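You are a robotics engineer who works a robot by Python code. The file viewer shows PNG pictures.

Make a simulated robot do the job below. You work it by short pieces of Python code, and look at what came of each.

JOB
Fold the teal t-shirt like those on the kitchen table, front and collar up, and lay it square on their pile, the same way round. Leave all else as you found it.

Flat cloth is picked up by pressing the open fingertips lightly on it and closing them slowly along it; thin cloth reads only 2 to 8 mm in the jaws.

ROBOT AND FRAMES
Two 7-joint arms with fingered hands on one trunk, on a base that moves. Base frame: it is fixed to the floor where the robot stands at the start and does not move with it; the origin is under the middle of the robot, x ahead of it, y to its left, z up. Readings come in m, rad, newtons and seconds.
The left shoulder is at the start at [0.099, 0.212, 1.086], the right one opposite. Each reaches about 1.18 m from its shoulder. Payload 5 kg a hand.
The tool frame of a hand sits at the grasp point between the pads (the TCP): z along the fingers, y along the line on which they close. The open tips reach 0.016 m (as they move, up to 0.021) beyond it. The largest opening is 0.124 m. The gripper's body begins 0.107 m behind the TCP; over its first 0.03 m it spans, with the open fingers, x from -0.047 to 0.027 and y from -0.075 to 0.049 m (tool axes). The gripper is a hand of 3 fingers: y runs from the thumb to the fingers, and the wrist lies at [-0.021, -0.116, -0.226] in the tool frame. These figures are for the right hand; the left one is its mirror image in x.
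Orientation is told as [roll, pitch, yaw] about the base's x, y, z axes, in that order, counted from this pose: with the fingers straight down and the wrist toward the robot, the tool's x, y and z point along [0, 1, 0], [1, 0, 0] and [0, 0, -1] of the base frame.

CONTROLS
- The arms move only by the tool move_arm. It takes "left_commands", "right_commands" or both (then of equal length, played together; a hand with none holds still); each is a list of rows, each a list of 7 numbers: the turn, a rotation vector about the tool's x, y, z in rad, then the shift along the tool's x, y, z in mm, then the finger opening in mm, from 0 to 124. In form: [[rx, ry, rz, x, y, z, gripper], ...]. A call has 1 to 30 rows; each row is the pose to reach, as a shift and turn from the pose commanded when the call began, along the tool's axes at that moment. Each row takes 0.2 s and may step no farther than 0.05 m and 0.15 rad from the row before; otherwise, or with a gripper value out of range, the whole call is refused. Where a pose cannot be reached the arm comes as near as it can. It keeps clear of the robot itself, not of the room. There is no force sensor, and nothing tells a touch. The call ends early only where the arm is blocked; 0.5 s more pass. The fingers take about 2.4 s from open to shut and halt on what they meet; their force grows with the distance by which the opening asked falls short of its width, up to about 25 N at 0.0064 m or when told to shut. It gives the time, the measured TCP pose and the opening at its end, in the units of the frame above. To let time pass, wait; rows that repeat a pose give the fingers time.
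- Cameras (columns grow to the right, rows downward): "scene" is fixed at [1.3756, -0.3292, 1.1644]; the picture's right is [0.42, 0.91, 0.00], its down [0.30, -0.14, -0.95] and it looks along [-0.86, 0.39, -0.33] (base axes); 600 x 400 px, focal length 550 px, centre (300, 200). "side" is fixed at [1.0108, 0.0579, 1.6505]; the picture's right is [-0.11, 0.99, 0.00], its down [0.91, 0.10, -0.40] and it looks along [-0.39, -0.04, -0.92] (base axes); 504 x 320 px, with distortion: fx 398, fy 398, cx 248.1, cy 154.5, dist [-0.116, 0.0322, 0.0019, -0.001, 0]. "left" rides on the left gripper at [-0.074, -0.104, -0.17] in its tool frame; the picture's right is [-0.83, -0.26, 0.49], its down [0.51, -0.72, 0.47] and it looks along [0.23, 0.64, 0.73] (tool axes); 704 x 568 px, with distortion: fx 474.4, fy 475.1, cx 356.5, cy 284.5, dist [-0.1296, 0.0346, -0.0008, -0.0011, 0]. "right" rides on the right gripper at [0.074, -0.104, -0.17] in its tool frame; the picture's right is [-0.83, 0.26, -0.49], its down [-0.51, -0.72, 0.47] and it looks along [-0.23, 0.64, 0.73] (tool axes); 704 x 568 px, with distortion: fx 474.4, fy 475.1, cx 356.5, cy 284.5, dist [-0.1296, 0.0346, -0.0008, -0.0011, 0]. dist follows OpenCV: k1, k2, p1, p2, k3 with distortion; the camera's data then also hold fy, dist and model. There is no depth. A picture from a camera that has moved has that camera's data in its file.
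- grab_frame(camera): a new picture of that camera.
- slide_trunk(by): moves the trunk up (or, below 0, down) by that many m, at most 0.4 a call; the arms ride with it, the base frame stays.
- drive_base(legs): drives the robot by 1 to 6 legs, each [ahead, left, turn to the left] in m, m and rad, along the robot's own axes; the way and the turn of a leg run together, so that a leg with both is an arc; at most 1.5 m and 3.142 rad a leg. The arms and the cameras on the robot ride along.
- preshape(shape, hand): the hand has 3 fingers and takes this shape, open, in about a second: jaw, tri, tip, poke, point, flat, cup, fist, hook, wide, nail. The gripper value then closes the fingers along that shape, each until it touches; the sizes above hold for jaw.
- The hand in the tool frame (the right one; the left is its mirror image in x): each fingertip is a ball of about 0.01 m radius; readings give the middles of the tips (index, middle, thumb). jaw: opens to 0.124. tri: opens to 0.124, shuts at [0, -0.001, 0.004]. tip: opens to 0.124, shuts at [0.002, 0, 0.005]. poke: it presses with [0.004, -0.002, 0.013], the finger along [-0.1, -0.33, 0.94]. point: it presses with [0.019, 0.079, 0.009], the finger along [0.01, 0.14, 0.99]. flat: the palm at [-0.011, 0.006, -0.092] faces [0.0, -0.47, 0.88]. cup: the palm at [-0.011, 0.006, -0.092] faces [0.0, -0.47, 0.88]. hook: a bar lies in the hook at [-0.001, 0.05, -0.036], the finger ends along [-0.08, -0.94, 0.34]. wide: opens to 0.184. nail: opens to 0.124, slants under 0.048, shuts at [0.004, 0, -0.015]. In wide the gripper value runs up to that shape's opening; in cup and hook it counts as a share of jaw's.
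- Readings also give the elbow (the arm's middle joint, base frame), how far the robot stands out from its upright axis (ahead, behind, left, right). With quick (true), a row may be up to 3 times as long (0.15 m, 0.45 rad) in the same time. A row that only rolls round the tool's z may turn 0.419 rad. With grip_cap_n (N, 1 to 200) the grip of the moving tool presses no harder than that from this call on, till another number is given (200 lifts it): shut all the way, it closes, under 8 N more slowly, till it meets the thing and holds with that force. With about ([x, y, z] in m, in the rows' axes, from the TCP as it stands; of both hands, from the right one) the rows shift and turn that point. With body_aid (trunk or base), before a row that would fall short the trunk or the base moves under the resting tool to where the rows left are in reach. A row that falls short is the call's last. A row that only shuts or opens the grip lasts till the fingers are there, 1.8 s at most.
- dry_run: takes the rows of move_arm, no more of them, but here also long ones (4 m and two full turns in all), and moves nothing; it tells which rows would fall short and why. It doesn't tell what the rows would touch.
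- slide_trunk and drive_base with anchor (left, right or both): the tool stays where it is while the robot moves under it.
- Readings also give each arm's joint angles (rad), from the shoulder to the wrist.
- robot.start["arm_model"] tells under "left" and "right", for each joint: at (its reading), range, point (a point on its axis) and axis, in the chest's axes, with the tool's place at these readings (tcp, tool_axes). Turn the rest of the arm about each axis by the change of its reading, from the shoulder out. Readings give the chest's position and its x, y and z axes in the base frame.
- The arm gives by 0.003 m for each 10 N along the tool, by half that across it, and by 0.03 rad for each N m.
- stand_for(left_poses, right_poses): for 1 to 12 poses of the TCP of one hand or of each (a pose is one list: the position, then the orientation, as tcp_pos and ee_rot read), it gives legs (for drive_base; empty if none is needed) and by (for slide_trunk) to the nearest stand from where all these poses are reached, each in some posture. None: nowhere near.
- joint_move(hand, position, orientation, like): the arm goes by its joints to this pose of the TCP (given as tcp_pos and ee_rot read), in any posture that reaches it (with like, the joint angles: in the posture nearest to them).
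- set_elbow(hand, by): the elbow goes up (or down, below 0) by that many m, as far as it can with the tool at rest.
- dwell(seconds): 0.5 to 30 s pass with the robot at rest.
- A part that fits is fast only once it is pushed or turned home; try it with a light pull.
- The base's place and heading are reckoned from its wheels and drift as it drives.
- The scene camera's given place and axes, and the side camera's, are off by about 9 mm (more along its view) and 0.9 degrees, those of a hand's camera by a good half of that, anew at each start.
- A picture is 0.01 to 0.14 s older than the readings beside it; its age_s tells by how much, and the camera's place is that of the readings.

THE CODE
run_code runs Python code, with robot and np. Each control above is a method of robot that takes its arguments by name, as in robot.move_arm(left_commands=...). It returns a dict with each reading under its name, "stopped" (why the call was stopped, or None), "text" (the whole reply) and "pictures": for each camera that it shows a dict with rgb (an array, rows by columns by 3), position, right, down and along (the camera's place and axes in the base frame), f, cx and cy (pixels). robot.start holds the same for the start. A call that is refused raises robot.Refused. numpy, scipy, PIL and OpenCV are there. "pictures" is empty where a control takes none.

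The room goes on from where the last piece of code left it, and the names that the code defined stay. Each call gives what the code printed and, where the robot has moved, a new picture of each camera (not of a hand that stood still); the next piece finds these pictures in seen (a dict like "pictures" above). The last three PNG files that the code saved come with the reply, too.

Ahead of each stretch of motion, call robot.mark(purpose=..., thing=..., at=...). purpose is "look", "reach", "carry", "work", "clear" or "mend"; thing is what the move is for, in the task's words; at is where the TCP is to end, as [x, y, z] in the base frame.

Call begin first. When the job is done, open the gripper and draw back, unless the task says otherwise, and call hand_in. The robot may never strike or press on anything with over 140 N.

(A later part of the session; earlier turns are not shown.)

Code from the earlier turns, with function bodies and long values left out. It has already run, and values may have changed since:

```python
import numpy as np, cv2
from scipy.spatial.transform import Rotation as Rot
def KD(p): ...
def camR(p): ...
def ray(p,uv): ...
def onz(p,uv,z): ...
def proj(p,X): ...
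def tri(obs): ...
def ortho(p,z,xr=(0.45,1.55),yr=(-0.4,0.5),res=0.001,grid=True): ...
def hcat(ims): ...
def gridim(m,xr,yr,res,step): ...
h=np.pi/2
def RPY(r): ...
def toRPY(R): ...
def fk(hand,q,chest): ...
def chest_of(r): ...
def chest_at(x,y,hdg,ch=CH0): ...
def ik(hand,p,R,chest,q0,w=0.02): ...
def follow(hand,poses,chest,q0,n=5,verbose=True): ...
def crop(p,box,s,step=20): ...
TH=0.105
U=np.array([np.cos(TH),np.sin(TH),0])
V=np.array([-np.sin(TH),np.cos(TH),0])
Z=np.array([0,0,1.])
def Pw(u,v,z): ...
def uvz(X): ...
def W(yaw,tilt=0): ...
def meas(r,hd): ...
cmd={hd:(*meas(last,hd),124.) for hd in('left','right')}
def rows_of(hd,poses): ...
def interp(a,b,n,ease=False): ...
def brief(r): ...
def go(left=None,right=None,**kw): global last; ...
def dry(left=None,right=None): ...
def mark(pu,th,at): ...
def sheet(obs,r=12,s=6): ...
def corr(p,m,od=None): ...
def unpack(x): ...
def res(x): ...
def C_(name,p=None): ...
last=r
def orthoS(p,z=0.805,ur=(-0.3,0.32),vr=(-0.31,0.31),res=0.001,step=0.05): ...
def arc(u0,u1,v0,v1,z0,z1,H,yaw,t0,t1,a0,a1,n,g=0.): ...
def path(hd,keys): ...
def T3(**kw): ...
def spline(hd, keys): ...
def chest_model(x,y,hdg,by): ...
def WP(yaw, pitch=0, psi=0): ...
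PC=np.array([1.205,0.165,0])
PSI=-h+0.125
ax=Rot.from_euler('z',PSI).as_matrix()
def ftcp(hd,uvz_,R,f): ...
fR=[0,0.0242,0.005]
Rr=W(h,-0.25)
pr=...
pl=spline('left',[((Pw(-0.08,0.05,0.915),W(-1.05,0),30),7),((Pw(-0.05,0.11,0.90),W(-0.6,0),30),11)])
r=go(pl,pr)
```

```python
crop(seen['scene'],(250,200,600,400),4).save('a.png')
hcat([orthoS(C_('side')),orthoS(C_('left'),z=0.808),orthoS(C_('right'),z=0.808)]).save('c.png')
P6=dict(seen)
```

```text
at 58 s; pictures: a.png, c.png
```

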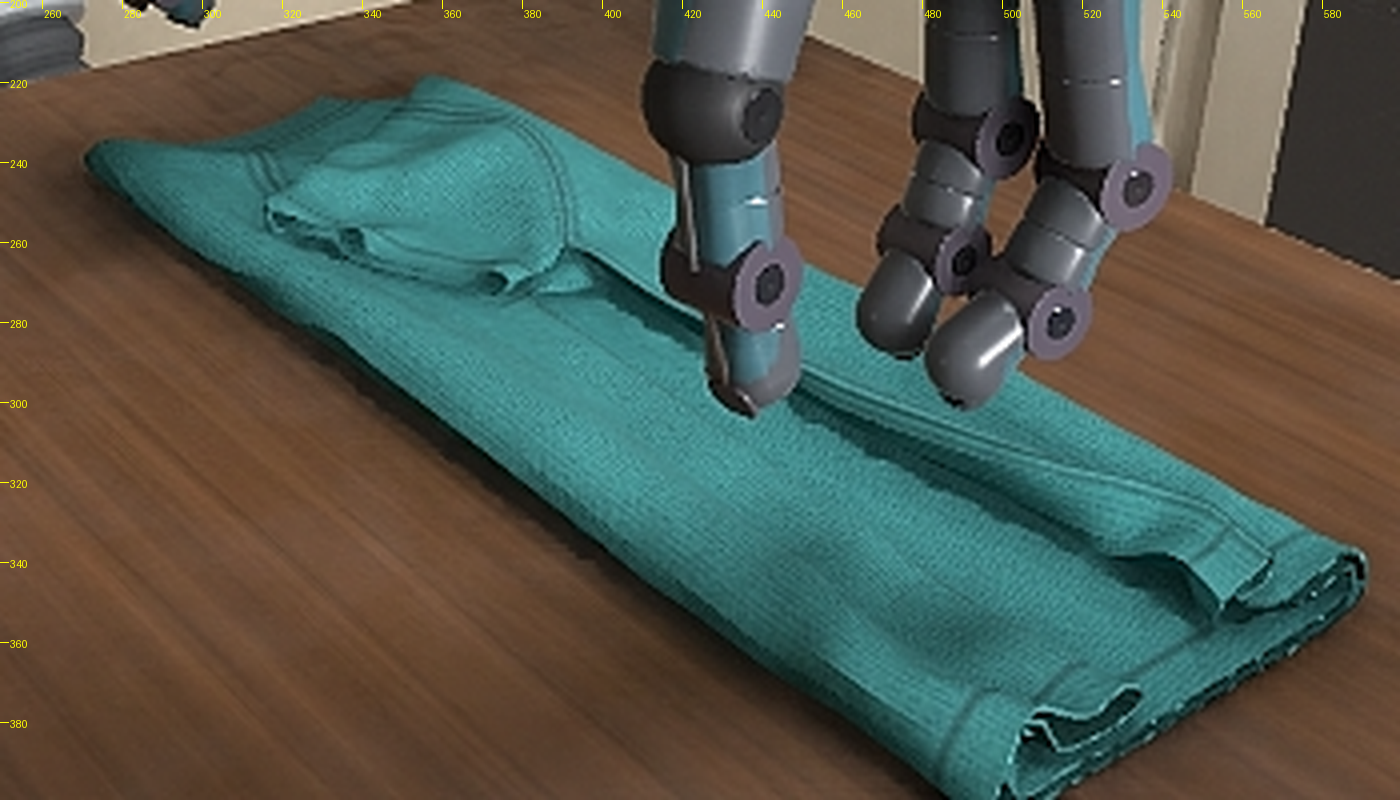

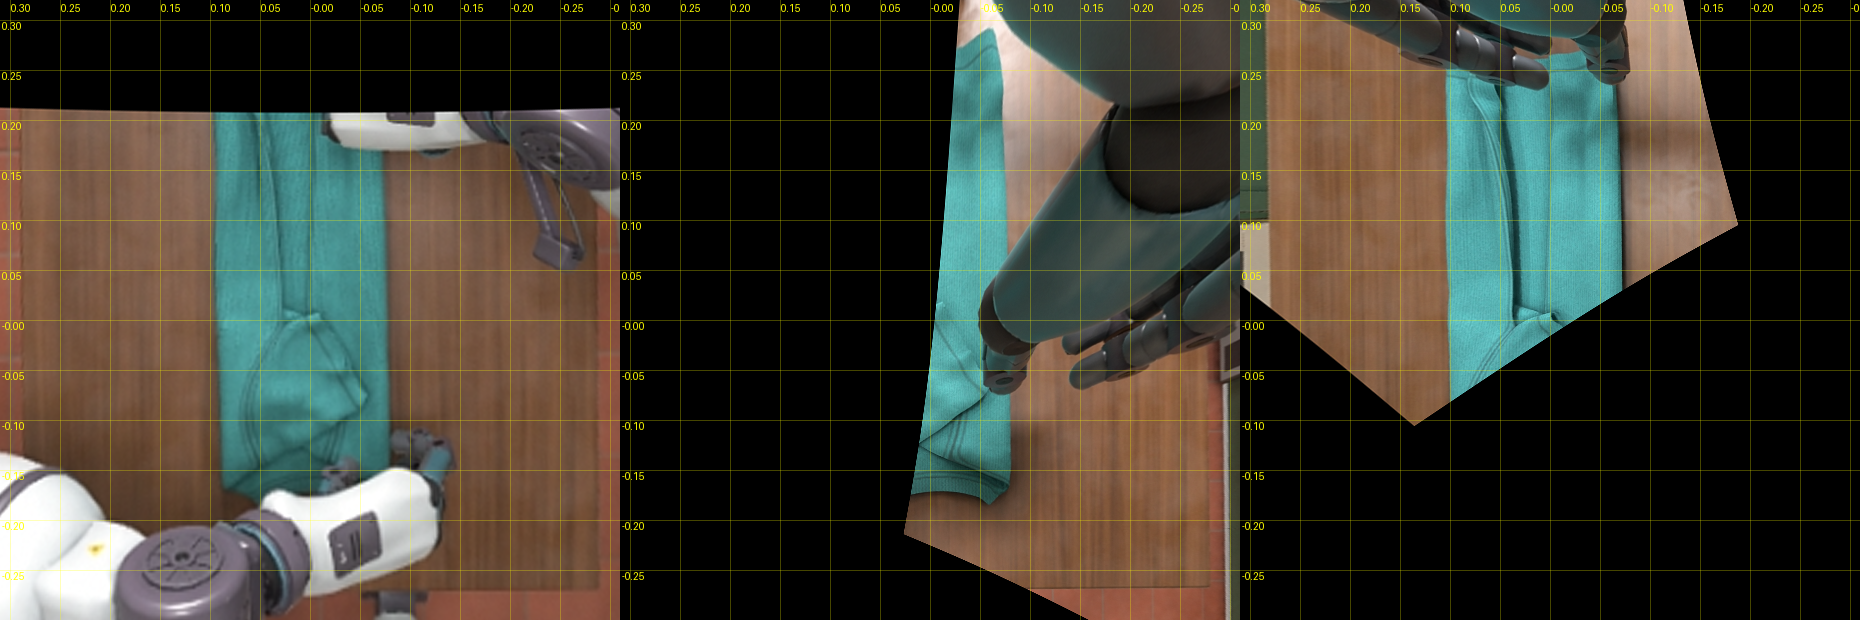

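```python
def chk(hd,ps):
    a=cmd[hd];mx=0;mr=0
    for p in ps:
        mx=max(mx,np.linalg.norm(np.array(p[0])-a[0])); mr=max(mr,Rot.from_matrix(p[1]@a[1].T).magnitude()); a=p
    return mx,mr
def safe(left=None,right=None,**kw):
    a={};ok=True
    for hd,ps in(('left',left),('right',right)):
        if ps is not None:
            a[hd+'_commands']=rows_of(hd,ps); mx,mr=chk(hd,ps)
            if mx>0.0495 or mr>0.148: print('step too long',hd,mx,mr); ok=False
    tx=robot.dry_run(**a)['text']
    if 'every row is in reach' not in tx: print(tx); ok=False
    if ok:
        r=go(left,right,**kw); brief(r); return r
    print('NOT MOVED')
mark("reach","teal t-shirt, shoulders",cmd['left'][0])
r=robot.slide_trunk(by=0.145,anchor='both'); last=r; brief(r); print(r['chest axes'],r['trunk travel left (down, up)'],r['stands out'])
for hd in('left','right'): cmd[hd]=(*meas(r,hd),cmd[hd][2])
pr=spline('right',[((ftcp('right',(0.215,0.06,0.875),Rr,fR),Rr,30),4),((ftcp('right',(0.215,0.09,0.842),Rr,fR),Rr,30),3),((ftcp('right',(0.215,0.062,0.835),Rr,fR),Rr,30),3),((ftcp('right',(0.215,0.04,0.829),Rr,fR),Rr,30),2),((ftcp('right',(0.215,0.033,0.819),Rr,fR),Rr,30),2),((ftcp('right',(0.213,0.03,0.85),Rr,fR),Rr,30),2),((Pw(0.15,-0.05,0.89),W(h-0.3,-0.1),30),4)])
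pl=spline('left',[((Pw(-0.09,0.06,0.90),W(-1.1,0),30),8),((Pw(-0.11,0.10,0.87),W(-0.6,0),30),12)])
mark("mend","teal t-shirt, lay the left hem edge flat",ftcp('right',(0.215,0.033,0.819),Rr,fR))
safe(pl,pr)
```

```text
t 60.5 stopped None
left uvz [-0.1018 -0.0596  0.907 ] dev mm [-1.8  0.3 -3. ] rot dev 0.005 grip 0.0283 elb [0.5286, 0.5304, 1.1359] q [1.07, 0.731, -1.412, 2.185, 0.977, -0.908, 0.044]
   tips [[-0.0094, 0.0238, 0.0048], [0.0155, 0.0254, 0.0049], [0.0019, -0.0264, 0.0029]] z [0.9035 0.9031 0.9028]
right uvz [ 0.2063 -0.0705  0.908 ] dev mm [-3.6 -0.9 -2. ] rot dev 0.006 grip 0.0291 elb [0.6972, -0.3987, 1.1632] q [1.216, 0.559, -1.192, 1.363, 1.553, -1.131, -0.853]
   tips [[0.0082, 0.0234, 0.0047], [-0.0159, 0.025, 0.0053], [-0.0009, -0.0256, 0.0043]] z [0.902  0.9014 0.9051]
chest [0.2614, -0.0058, 1.3714] [0.2662, -0.0071, 0.1]
[[0.9794, 0.1001, -0.1756], [-0.1017, 0.9948, -0.0001], [0.1746, 0.0179, 0.9845]] [-0.551, 0.013] [0.803, 0.26, 0.586, 0.531]
t 65.7 stopped None
left uvz [-0.1074  0.0996  0.8718] dev mm [ 2.7 -0.1  1.8] rot dev 0.004 grip 0.0283 elb [0.3825, 0.6108, 1.1405] q [0.744, 1.018, -1.248, 2.368, 0.382, -1.051, 0.806]
   tips [[-0.0094, 0.0238, 0.0048], [0.0155, 0.0254, 0.0049], [0.0019, -0.0264, 0.0029]] z [0.8669 0.8669 0.8689]
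right uvz [ 0.1546 -0.0512  0.8943] dev mm [ 4.7 -0.7  4.3] rot dev 0.006 grip 0.0292 elb [0.6734, -0.4328, 1.1571] q [1.164, 0.63, -1.246, 1.602, 1.311, -1.025, -0.44]
   tips [[0.0082, 0.0234, 0.0047], [-0.0159, 0.025, 0.0053], [-0.0009, -0.0256, 0.0043]] z [0.8873 0.8873 0.8923]
chest [0.2631, -0.005, 1.3714] [0.2663, -0.0071, 0.1]
at 66 s; pictures: scene, right, left, side
```

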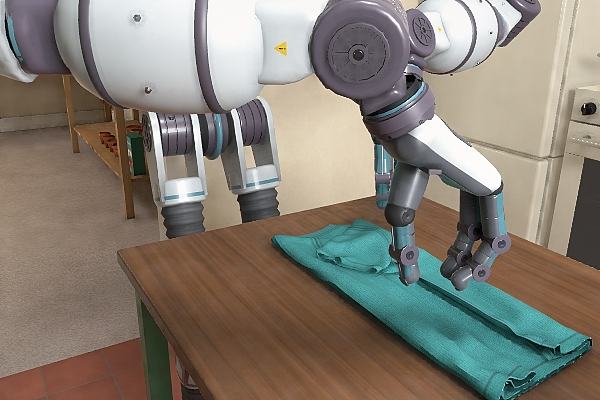

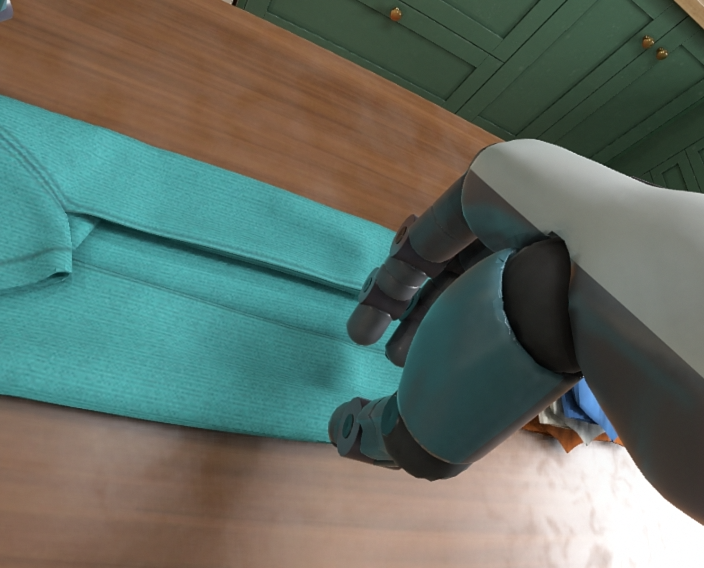

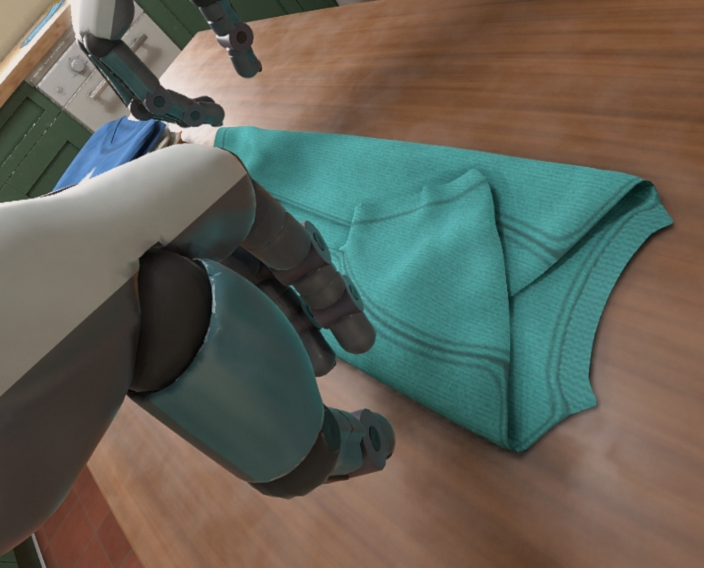

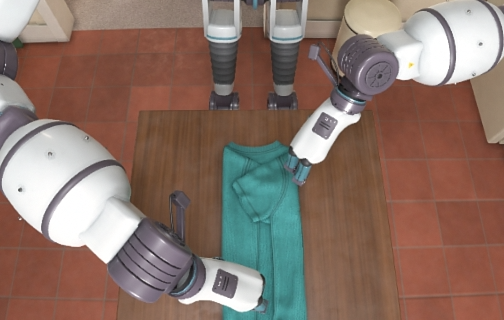

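```python
cmd['left']=(cmd['left'][0]+np.array([0.0018,-0.0003,0.003]),)+cmd['left'][1:]
cmd['right']=(cmd['right'][0]+np.array([0.0036,0.0009,0.002]),)+cmd['right'][1:]
crop(seen['scene'],(250,200,600,400),4).save('a.png')
hcat([orthoS(C_('side'),z=0.808),orthoS(C_('left'),z=0.808),orthoS(C_('scene'),z=0.808)]).save('c.png')
print('cornerL',T3(left=(520,452),scene=(356,220)),'cornerR',T3(left=(645,179),scene=(273,237),side=(223.5,146)))
print('colL',T3(left=(598,404),side=(277,141.5),scene=(329,224)),'colR',T3(left=(674,223),side=(230,143)))
for uv in[(592,343),(505,400),(548,377)]: print(uv,uvz(onz(C_('scene'),uv,0.805)))
```

```text
cornerL (array([-0.1671,  0.0856,  0.8123]), [0.0012, 0.0012]) cornerR (array([-0.1647, -0.0747,  0.8172]), [0.0017, 0.0008, 0.0025])
colL (array([-0.1866,  0.0469,  0.8049]), [0.0007, 0.0025, 0.002]) colR (array([-0.1826, -0.0624,  0.7987]), [0.0004, 0.0004])
(592, 343) [0.2488 0.111  0.805 ]
(505, 400) [ 0.2639 -0.0487  0.805 ]
(548, 377) [0.2624 0.0168 0.805 ]
at 66 s; pictures: a.png, c.png
```

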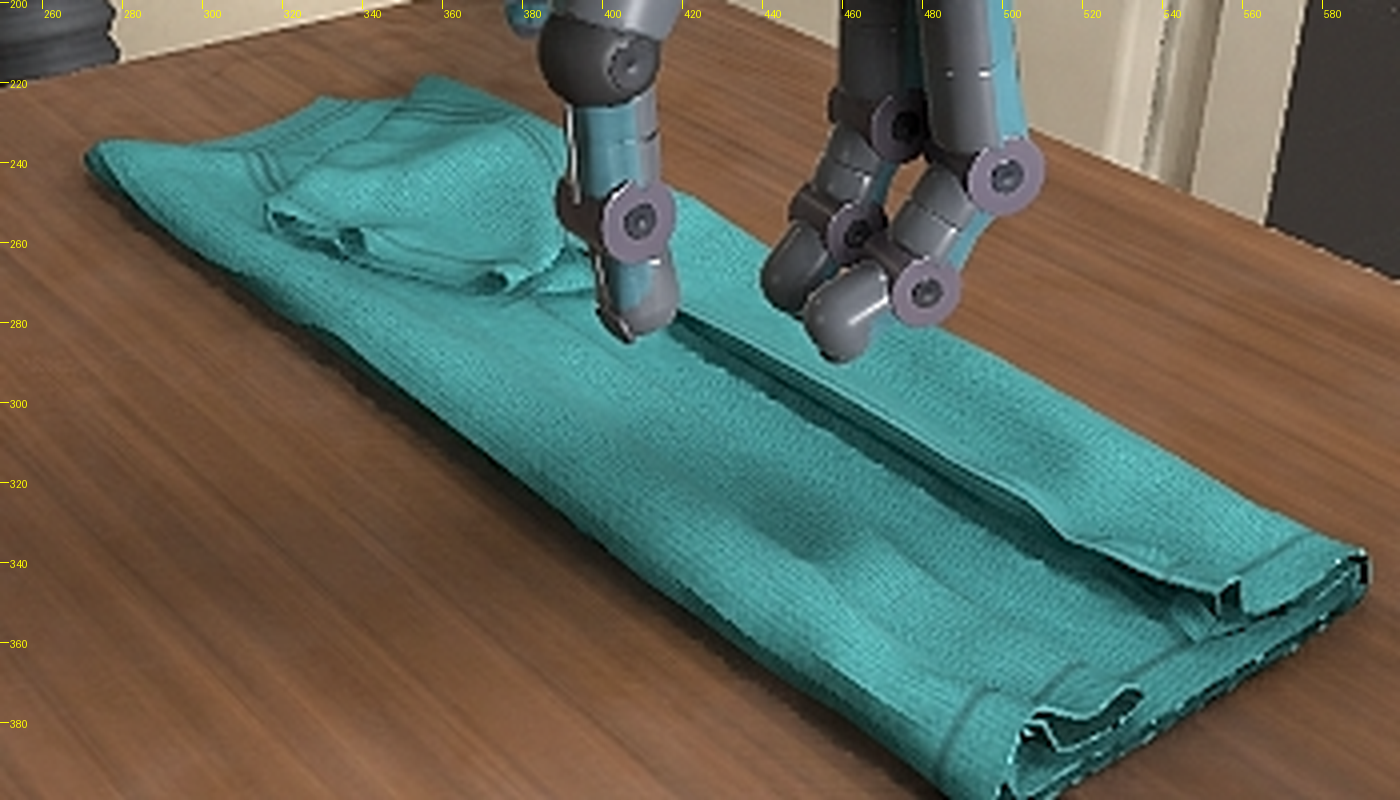

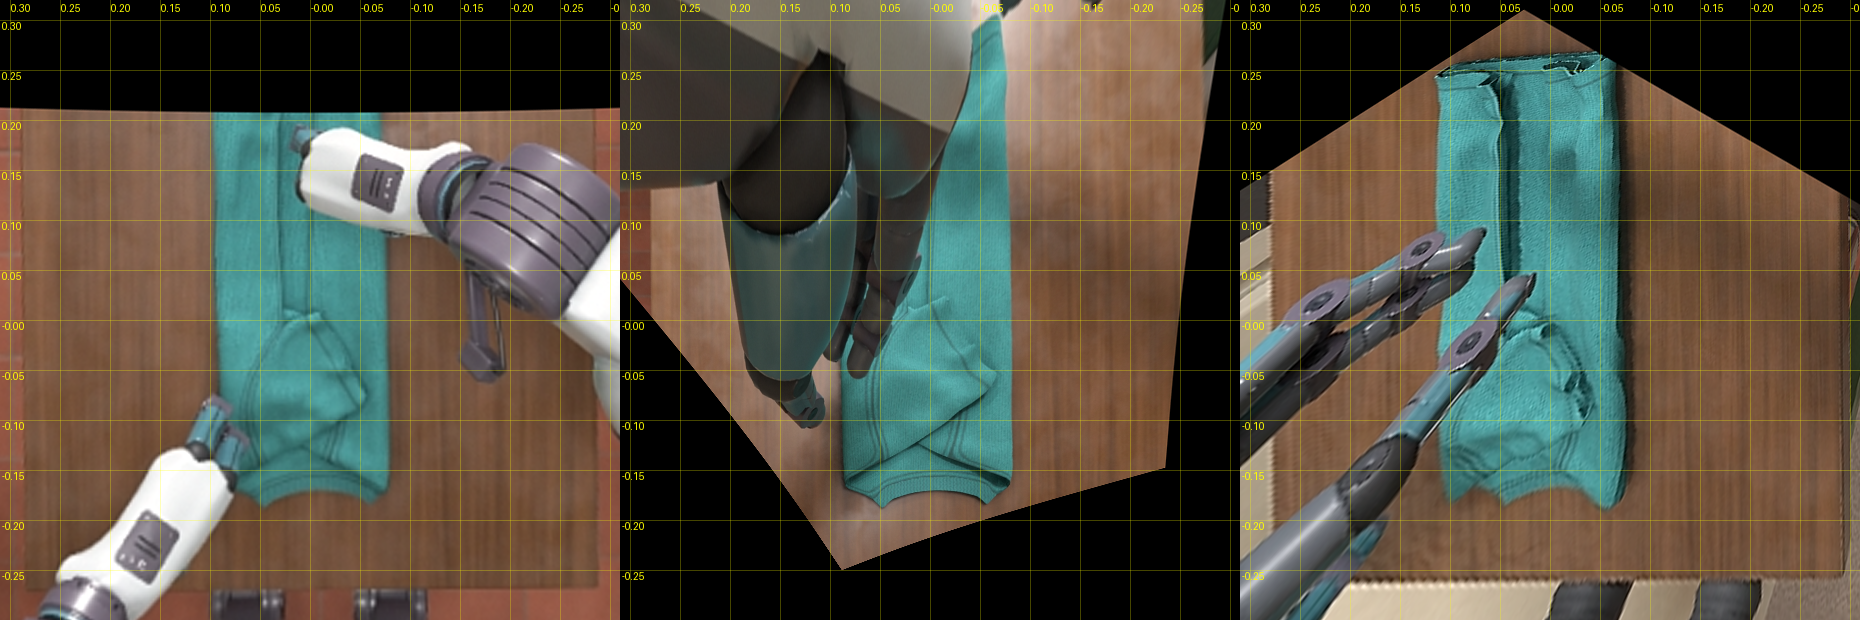

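```python
SP=0.45
gl=(Pw(-0.151,0.071,0.8165),WP(-SP,-0.06),36.); gr=(Pw(-0.152,-0.064,0.8165),WP(SP,-0.06),36.)
hl=(gl[0]+0.03*Z,gl[1],36.); hr=(gr[0]+0.03*Z,gr[1],36.)
pl=spline('left',[((Pw(-0.135,0.085,0.862),WP(-0.5,-0.03),36),7),(hl,6)])
pr=spline('right',[((Pw(-0.03,-0.085,0.875),WP(0.8,-0.03),34),7),(hr,6)])
mark("reach","teal t-shirt, shoulders",gr[0])
safe(pl,pr)
```

```text
t 69.4 stopped None
left uvz [-0.1499  0.0714  0.8458] dev mm [ 1.   0.5 -0.7] rot dev 0.006 grip 0.0348 elb [0.3562, 0.5818, 1.0837] q [0.574, 0.923, -1.264, 2.414, 0.037, -1.208, 1.009]
   tips [[-0.009, 0.0279, 0.0052], [0.0154, 0.0265, 0.0052], [-0.0006, -0.0292, 0.0033]] z [0.8419 0.8426 0.8408]
right uvz [-0.1502 -0.065   0.8437] dev mm [ 1.9 -0.8 -2.8] rot dev 0.007 grip 0.0356 elb [0.4553, -0.5424, 1.0514] q [0.48, 0.86, -1.166, 2.405, 0.031, -1.234, 0.932]
   tips [[0.0082, 0.0273, 0.0052], [-0.0162, 0.0273, 0.0045], [0.0, -0.0291, 0.0042]] z [0.8399 0.8413 0.8378]
chest [0.2631, -0.0054, 1.3711] [0.2663, -0.0071, 0.1]
at 69 s; pictures: scene, right, left, side
```

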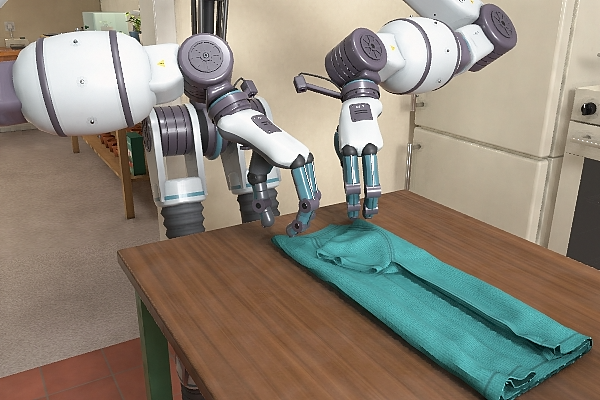

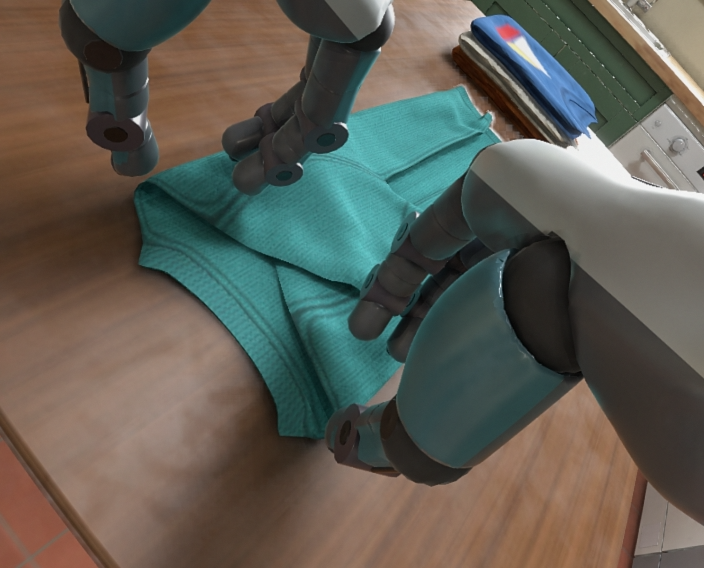

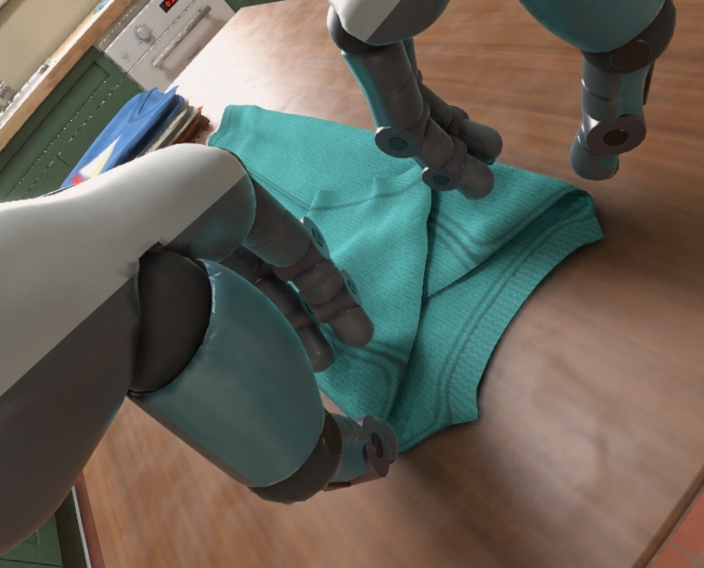

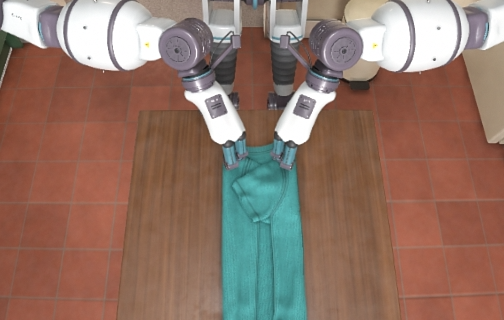

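```python
gl=(Pw(-0.152,0.071,0.8168),WP(-SP,-0.06),36.); gr=(Pw(-0.153,-0.0635,0.8178),WP(SP,-0.06),36.)
safe(interp(cmd['left'],gl,3,True),interp(cmd['right'],gr,3,True))
```

```text
t 70.5 stopped None
left uvz [-0.1515  0.0732  0.8183] dev mm [0.3 2.2 1.5] rot dev 0.006 grip 0.0351 elb [0.3497, 0.5783, 1.0762] q [0.553, 0.918, -1.286, 2.363, -0.003, -1.159, 1.025]
   tips [[-0.009, 0.0279, 0.0052], [0.0154, 0.0265, 0.0052], [0.0003, -0.0272, 0.003]] z [0.8144 0.815  0.8138]
right uvz [-0.1529 -0.0633  0.8175] dev mm [ 0.1  0.2 -0.3] rot dev 0.009 grip 0.0358 elb [0.4461, -0.5426, 1.0425] q [0.45, 0.852, -1.178, 2.356, -0.01, -1.185, 0.941]
   tips [[0.0082, 0.0273, 0.0052], [-0.0157, 0.0269, 0.0046], [-0.0003, -0.0295, 0.0026]] z [0.8138 0.815  0.8131]
chest [0.2612, -0.0058, 1.3707] [0.2663, -0.0071, 0.1]
at 71 s; pictures: scene, right, left, side
```

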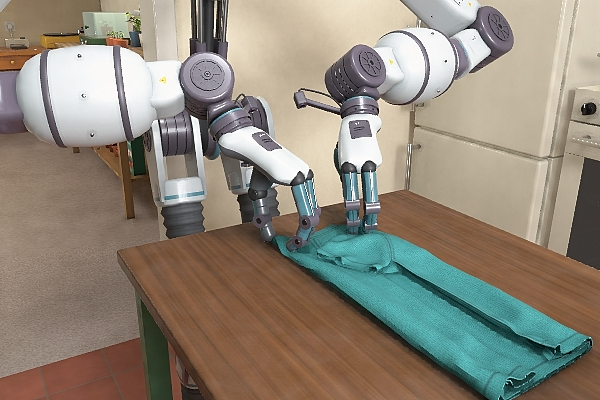

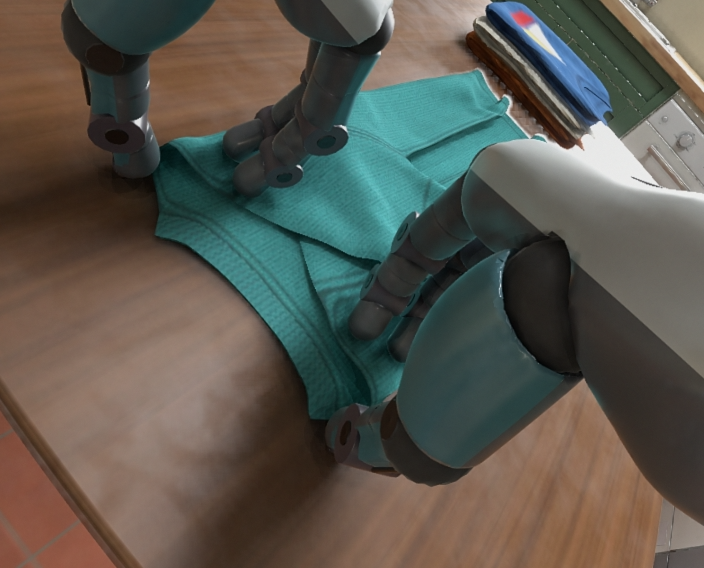

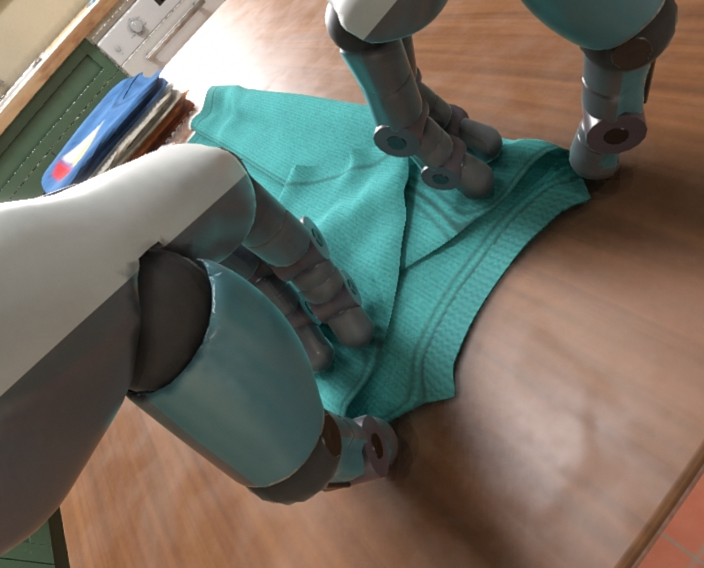

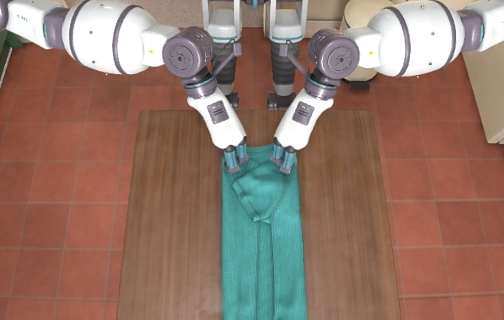

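```python
mark("work","teal t-shirt, pinch the shoulders",Pw(-0.138,-0.057,0.817))
pl=interp(cmd['left'],(Pw(-0.137,0.064,0.8163),WP(-SP,-0.06),0.),8); pr=interp(cmd['right'],(Pw(-0.138,-0.0565,0.8168),WP(SP,-0.06),0.),8)
safe(pl+pl[-1:],pr+pr[-1:])
```

```text
t 72.9 stopped None
left uvz [-0.1377  0.0642  0.8164] dev mm [-0.7  0.1  0.1] rot dev 0.005 grip 0.0063 elb [0.3591, 0.5702, 1.0702] q [0.571, 0.892, -1.278, 2.337, 0.017, -1.161, 1.011]
   tips [[-0.0083, 0.0117, 0.0039], [0.0149, 0.0087, 0.0025], [-0.0012, -0.0053, 0.0013]] z [0.8129 0.8148 0.8148]
right uvz [-0.1376 -0.0554  0.8185] dev mm [0.3 1.2 1.7] rot dev 0.009 grip 0.0056 elb [0.4525, -0.5286, 1.0378] q [0.471, 0.826, -1.169, 2.33, 0.012, -1.187, 0.925]
   tips [[0.0085, 0.0108, 0.0044], [-0.0147, 0.0111, 0.0037], [0.0023, -0.0045, 0.0015]] z [0.8146 0.8159 0.8167]
chest [0.2614, -0.006, 1.3706] [0.2663, -0.0071, 0.1]
at 73 s; pictures: scene, right, left, side
```

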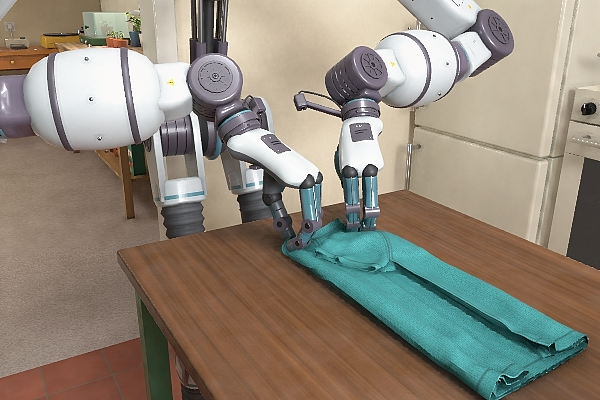

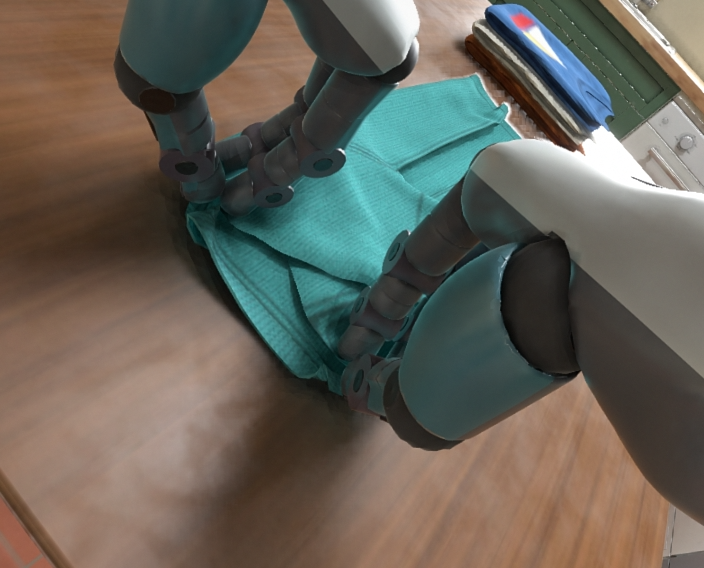

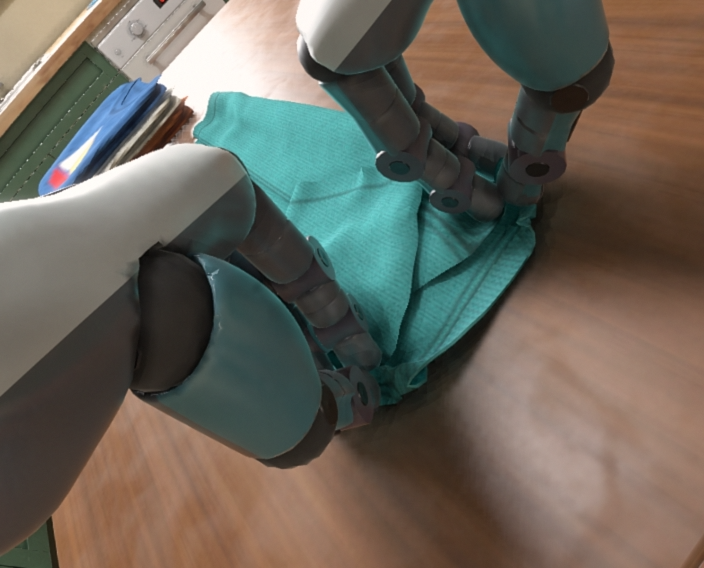

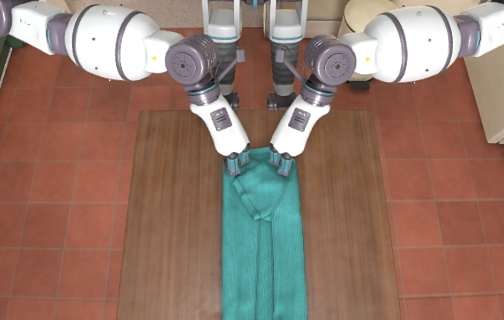

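```python
def half(side,a0,a1,n):
    v0,v1={'left':(0.064,0.080),'right':(-0.0565,-0.056)}[side]; sg=1 if side=='left' else -1
    out=[]
    for s in np.linspace(a0,a1,n+1)[1:]:
        c=(1-np.cos(np.pi*s))/2; c=0.65*c+0.35*s
        sp=min(1,s/0.35); vv=v0+sg*0.0075*sp+(v1-v0-sg*0.0075)*s
        out.append((Pw(-0.1375+(0.222+0.1375)*c,vv,0.8165+(0.858-0.8165)*c+0.135*np.sin(np.pi*s)),WP(-sg*SP,-0.06+0.71*s),0.))
    return out
dry(half('left',0,1,24),half('right',0,1,24))
mark("work","teal t-shirt, fold the collar end over to the hem",Pw(0.222,0.08,0.858))
safe(half('left',0,0.4,9),half('right',0,0.4,9))
```

```text
every row is in reach
left fingertips at the last pose, as now bent (base frame): [[1.002, 0.144, 0.851], [1.006, 0.167, 0.847], [0.993, 0.157, 0.86]]
right fingertips at the last pose, as now bent (base frame): [[1.012, 0.034, 0.852], [1.023, 0.013, 0.845], [1.006, 0.02, 0.861]]
t 75.2 stopped None
left uvz [-0.0072  0.0762  0.9605] dev mm [-0.8  1.2  0.5] rot dev 0.006 grip 0.0 elb [0.4884, 0.5624, 1.1417] q [0.984, 0.834, -1.093, 2.185, 0.864, -1.351, 0.773]
   tips [[-0.0077, 0.0093, 0.0048], [0.0158, 0.0088, 0.0037], [0.0003, -0.0061, 0.002]] z [0.9547 0.9536 0.9597]
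right uvz [-0.0058 -0.0593  0.9595] dev mm [ 0.4  1.5 -0.5] rot dev 0.001 grip 0.0028 elb [0.5945, -0.4849, 1.0993] q [0.89, 0.733, -0.979, 2.169, 0.81, -1.45, 0.735]
   tips [[0.0084, 0.0114, 0.0049], [-0.0162, 0.0097, 0.0041], [0.0012, -0.0048, 0.0019]] z [0.9533 0.952  0.9587]
chest [0.2629, -0.0054, 1.3712] [0.2664, -0.0071, 0.1]
at 75 s; pictures: scene, right, left, side
```

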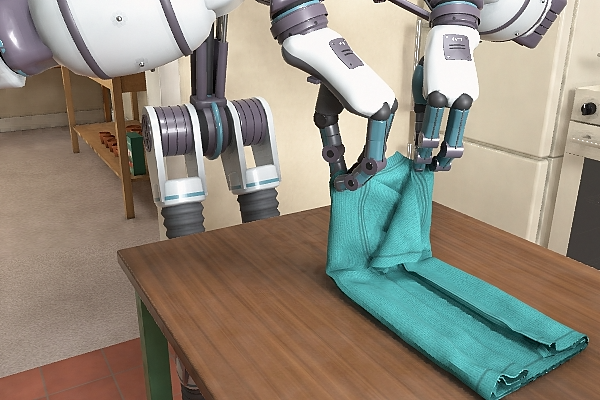

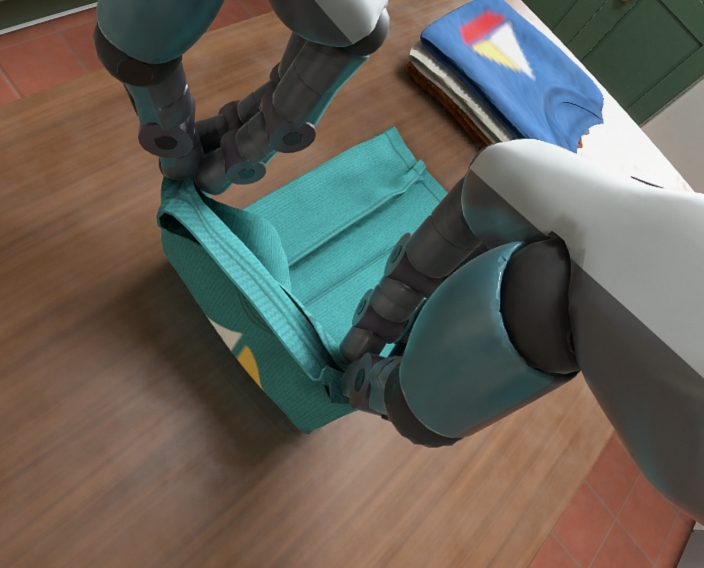

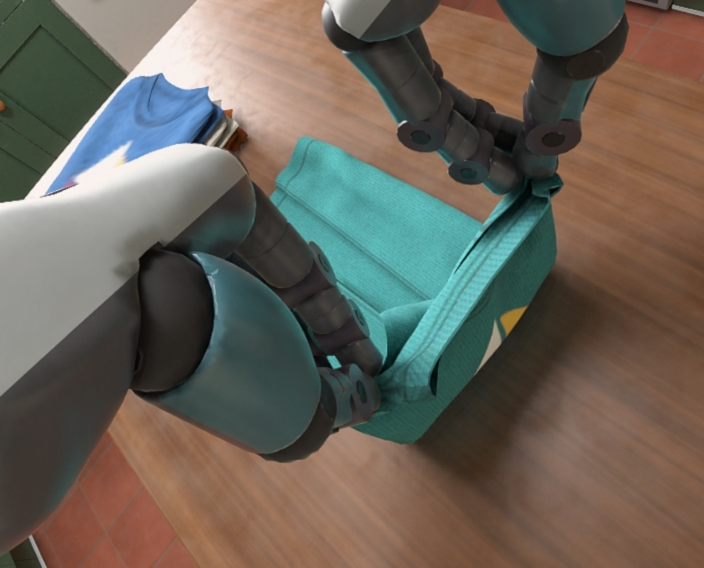

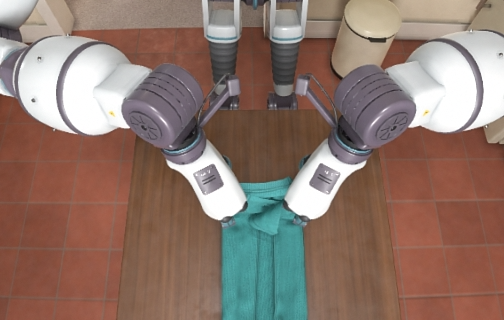

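```python
P7=dict(seen)
pl=[(p-0.002*V,R,g) for p,R,g in half('left',0.4,1,14)]; pr=[(p+0.001*V,R,g) for p,R,g in half('right',0.4,1,14)]
safe(pl,pr)
```

```text
t 80.2 stopped None
left uvz [0.2217 0.0792 0.858 ] dev mm [-0.4  1.2  0. ] rot dev 0.004 grip 0.0 elb [0.6394, 0.3938, 1.1396] q [1.185, 0.377, -1.084, 1.04, 1.257, -1.419, 0.166]
   tips [[-0.0077, 0.0093, 0.0048], [0.0168, 0.0069, 0.0039], [0.0003, -0.0061, 0.002]] z [0.8512 0.8467 0.8596]
right uvz [ 0.2231 -0.0547  0.8585] dev mm [1.1 0.4 0.5] rot dev 0.006 grip 0.0028 elb [0.7095, -0.2888, 1.1239] q [1.147, 0.304, -0.983, 1.019, 1.155, -1.466, 0.169]
   tips [[0.0084, 0.0114, 0.0049], [-0.0162, 0.0097, 0.0041], [0.0012, -0.0048, 0.0019]] z [0.8507 0.8456 0.8599]
chest [0.263, -0.0052, 1.3712] [0.2664, -0.0071, 0.1]
at 80 s; pictures: scene, right, left, side
```

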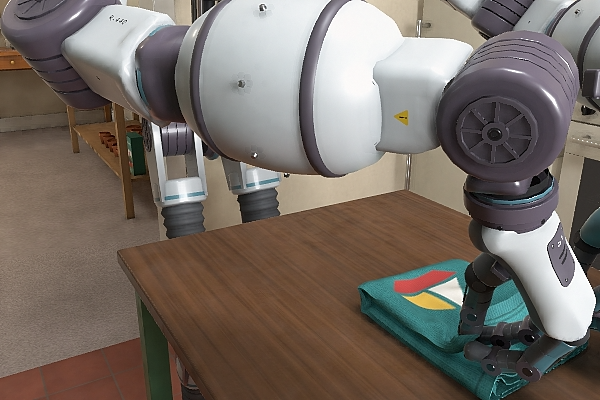

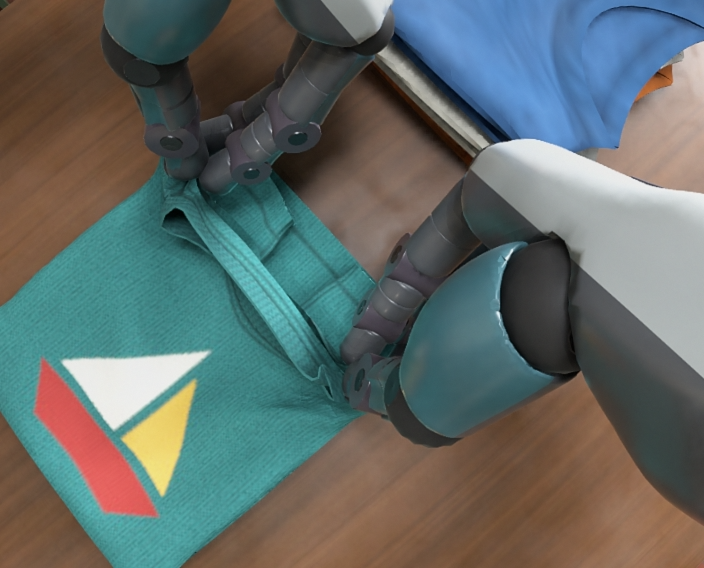

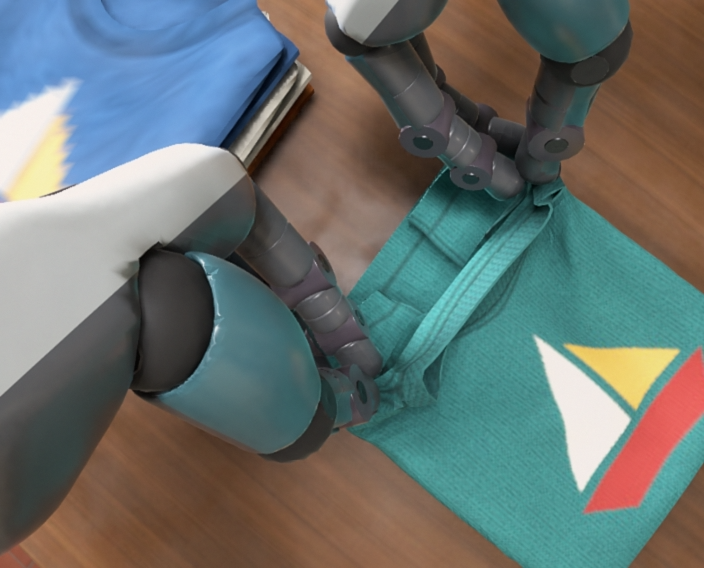

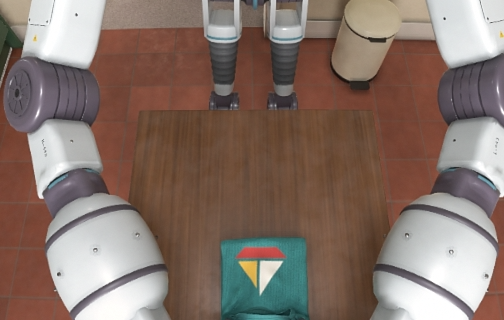

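```python
P8=dict(seen)
kw=dict(ur=(-0.02,0.34),vr=(-0.16,0.18),res=0.0006)
hcat([orthoS(C_('side'),z=0.82,**kw),orthoS(C_('left'),z=0.82,**kw),orthoS(C_('right'),z=0.82,**kw)]).save('c.png')
hcat([crop(seen['left'],(320,140,600,460),3),crop(seen['right'],(130,140,410,460),3)]).save('b.png')
crop(seen['scene'],(340,240,600,400),5).save('a.png')
print('boat tip',T3(left=(534,335),right=(211,351),side=(260,297)))
print('hull',T3(left=(584,513),right=(43,358),side=(285,258)))
print('collar tip R',T3(left=(546,205),right=(320,378)))
print('collar tip L',T3(left=(436,398),right=(160,222)))
```

```text
boat tip (array([0.1655, 0.0048, 0.8354]), [0.0006, 0.0012, 0.0009])
hull (array([0.0912, 0.0574, 0.8356]), [0.0014, 0.0014, 0.0021])
collar tip R (array([ 0.2022, -0.0405,  0.8599]), [0.0008, 0.0008])
collar tip L (array([0.1905, 0.0596, 0.8719]), [0.0008, 0.0008])
at 80 s; pictures: c.png, b.png, a.png
```

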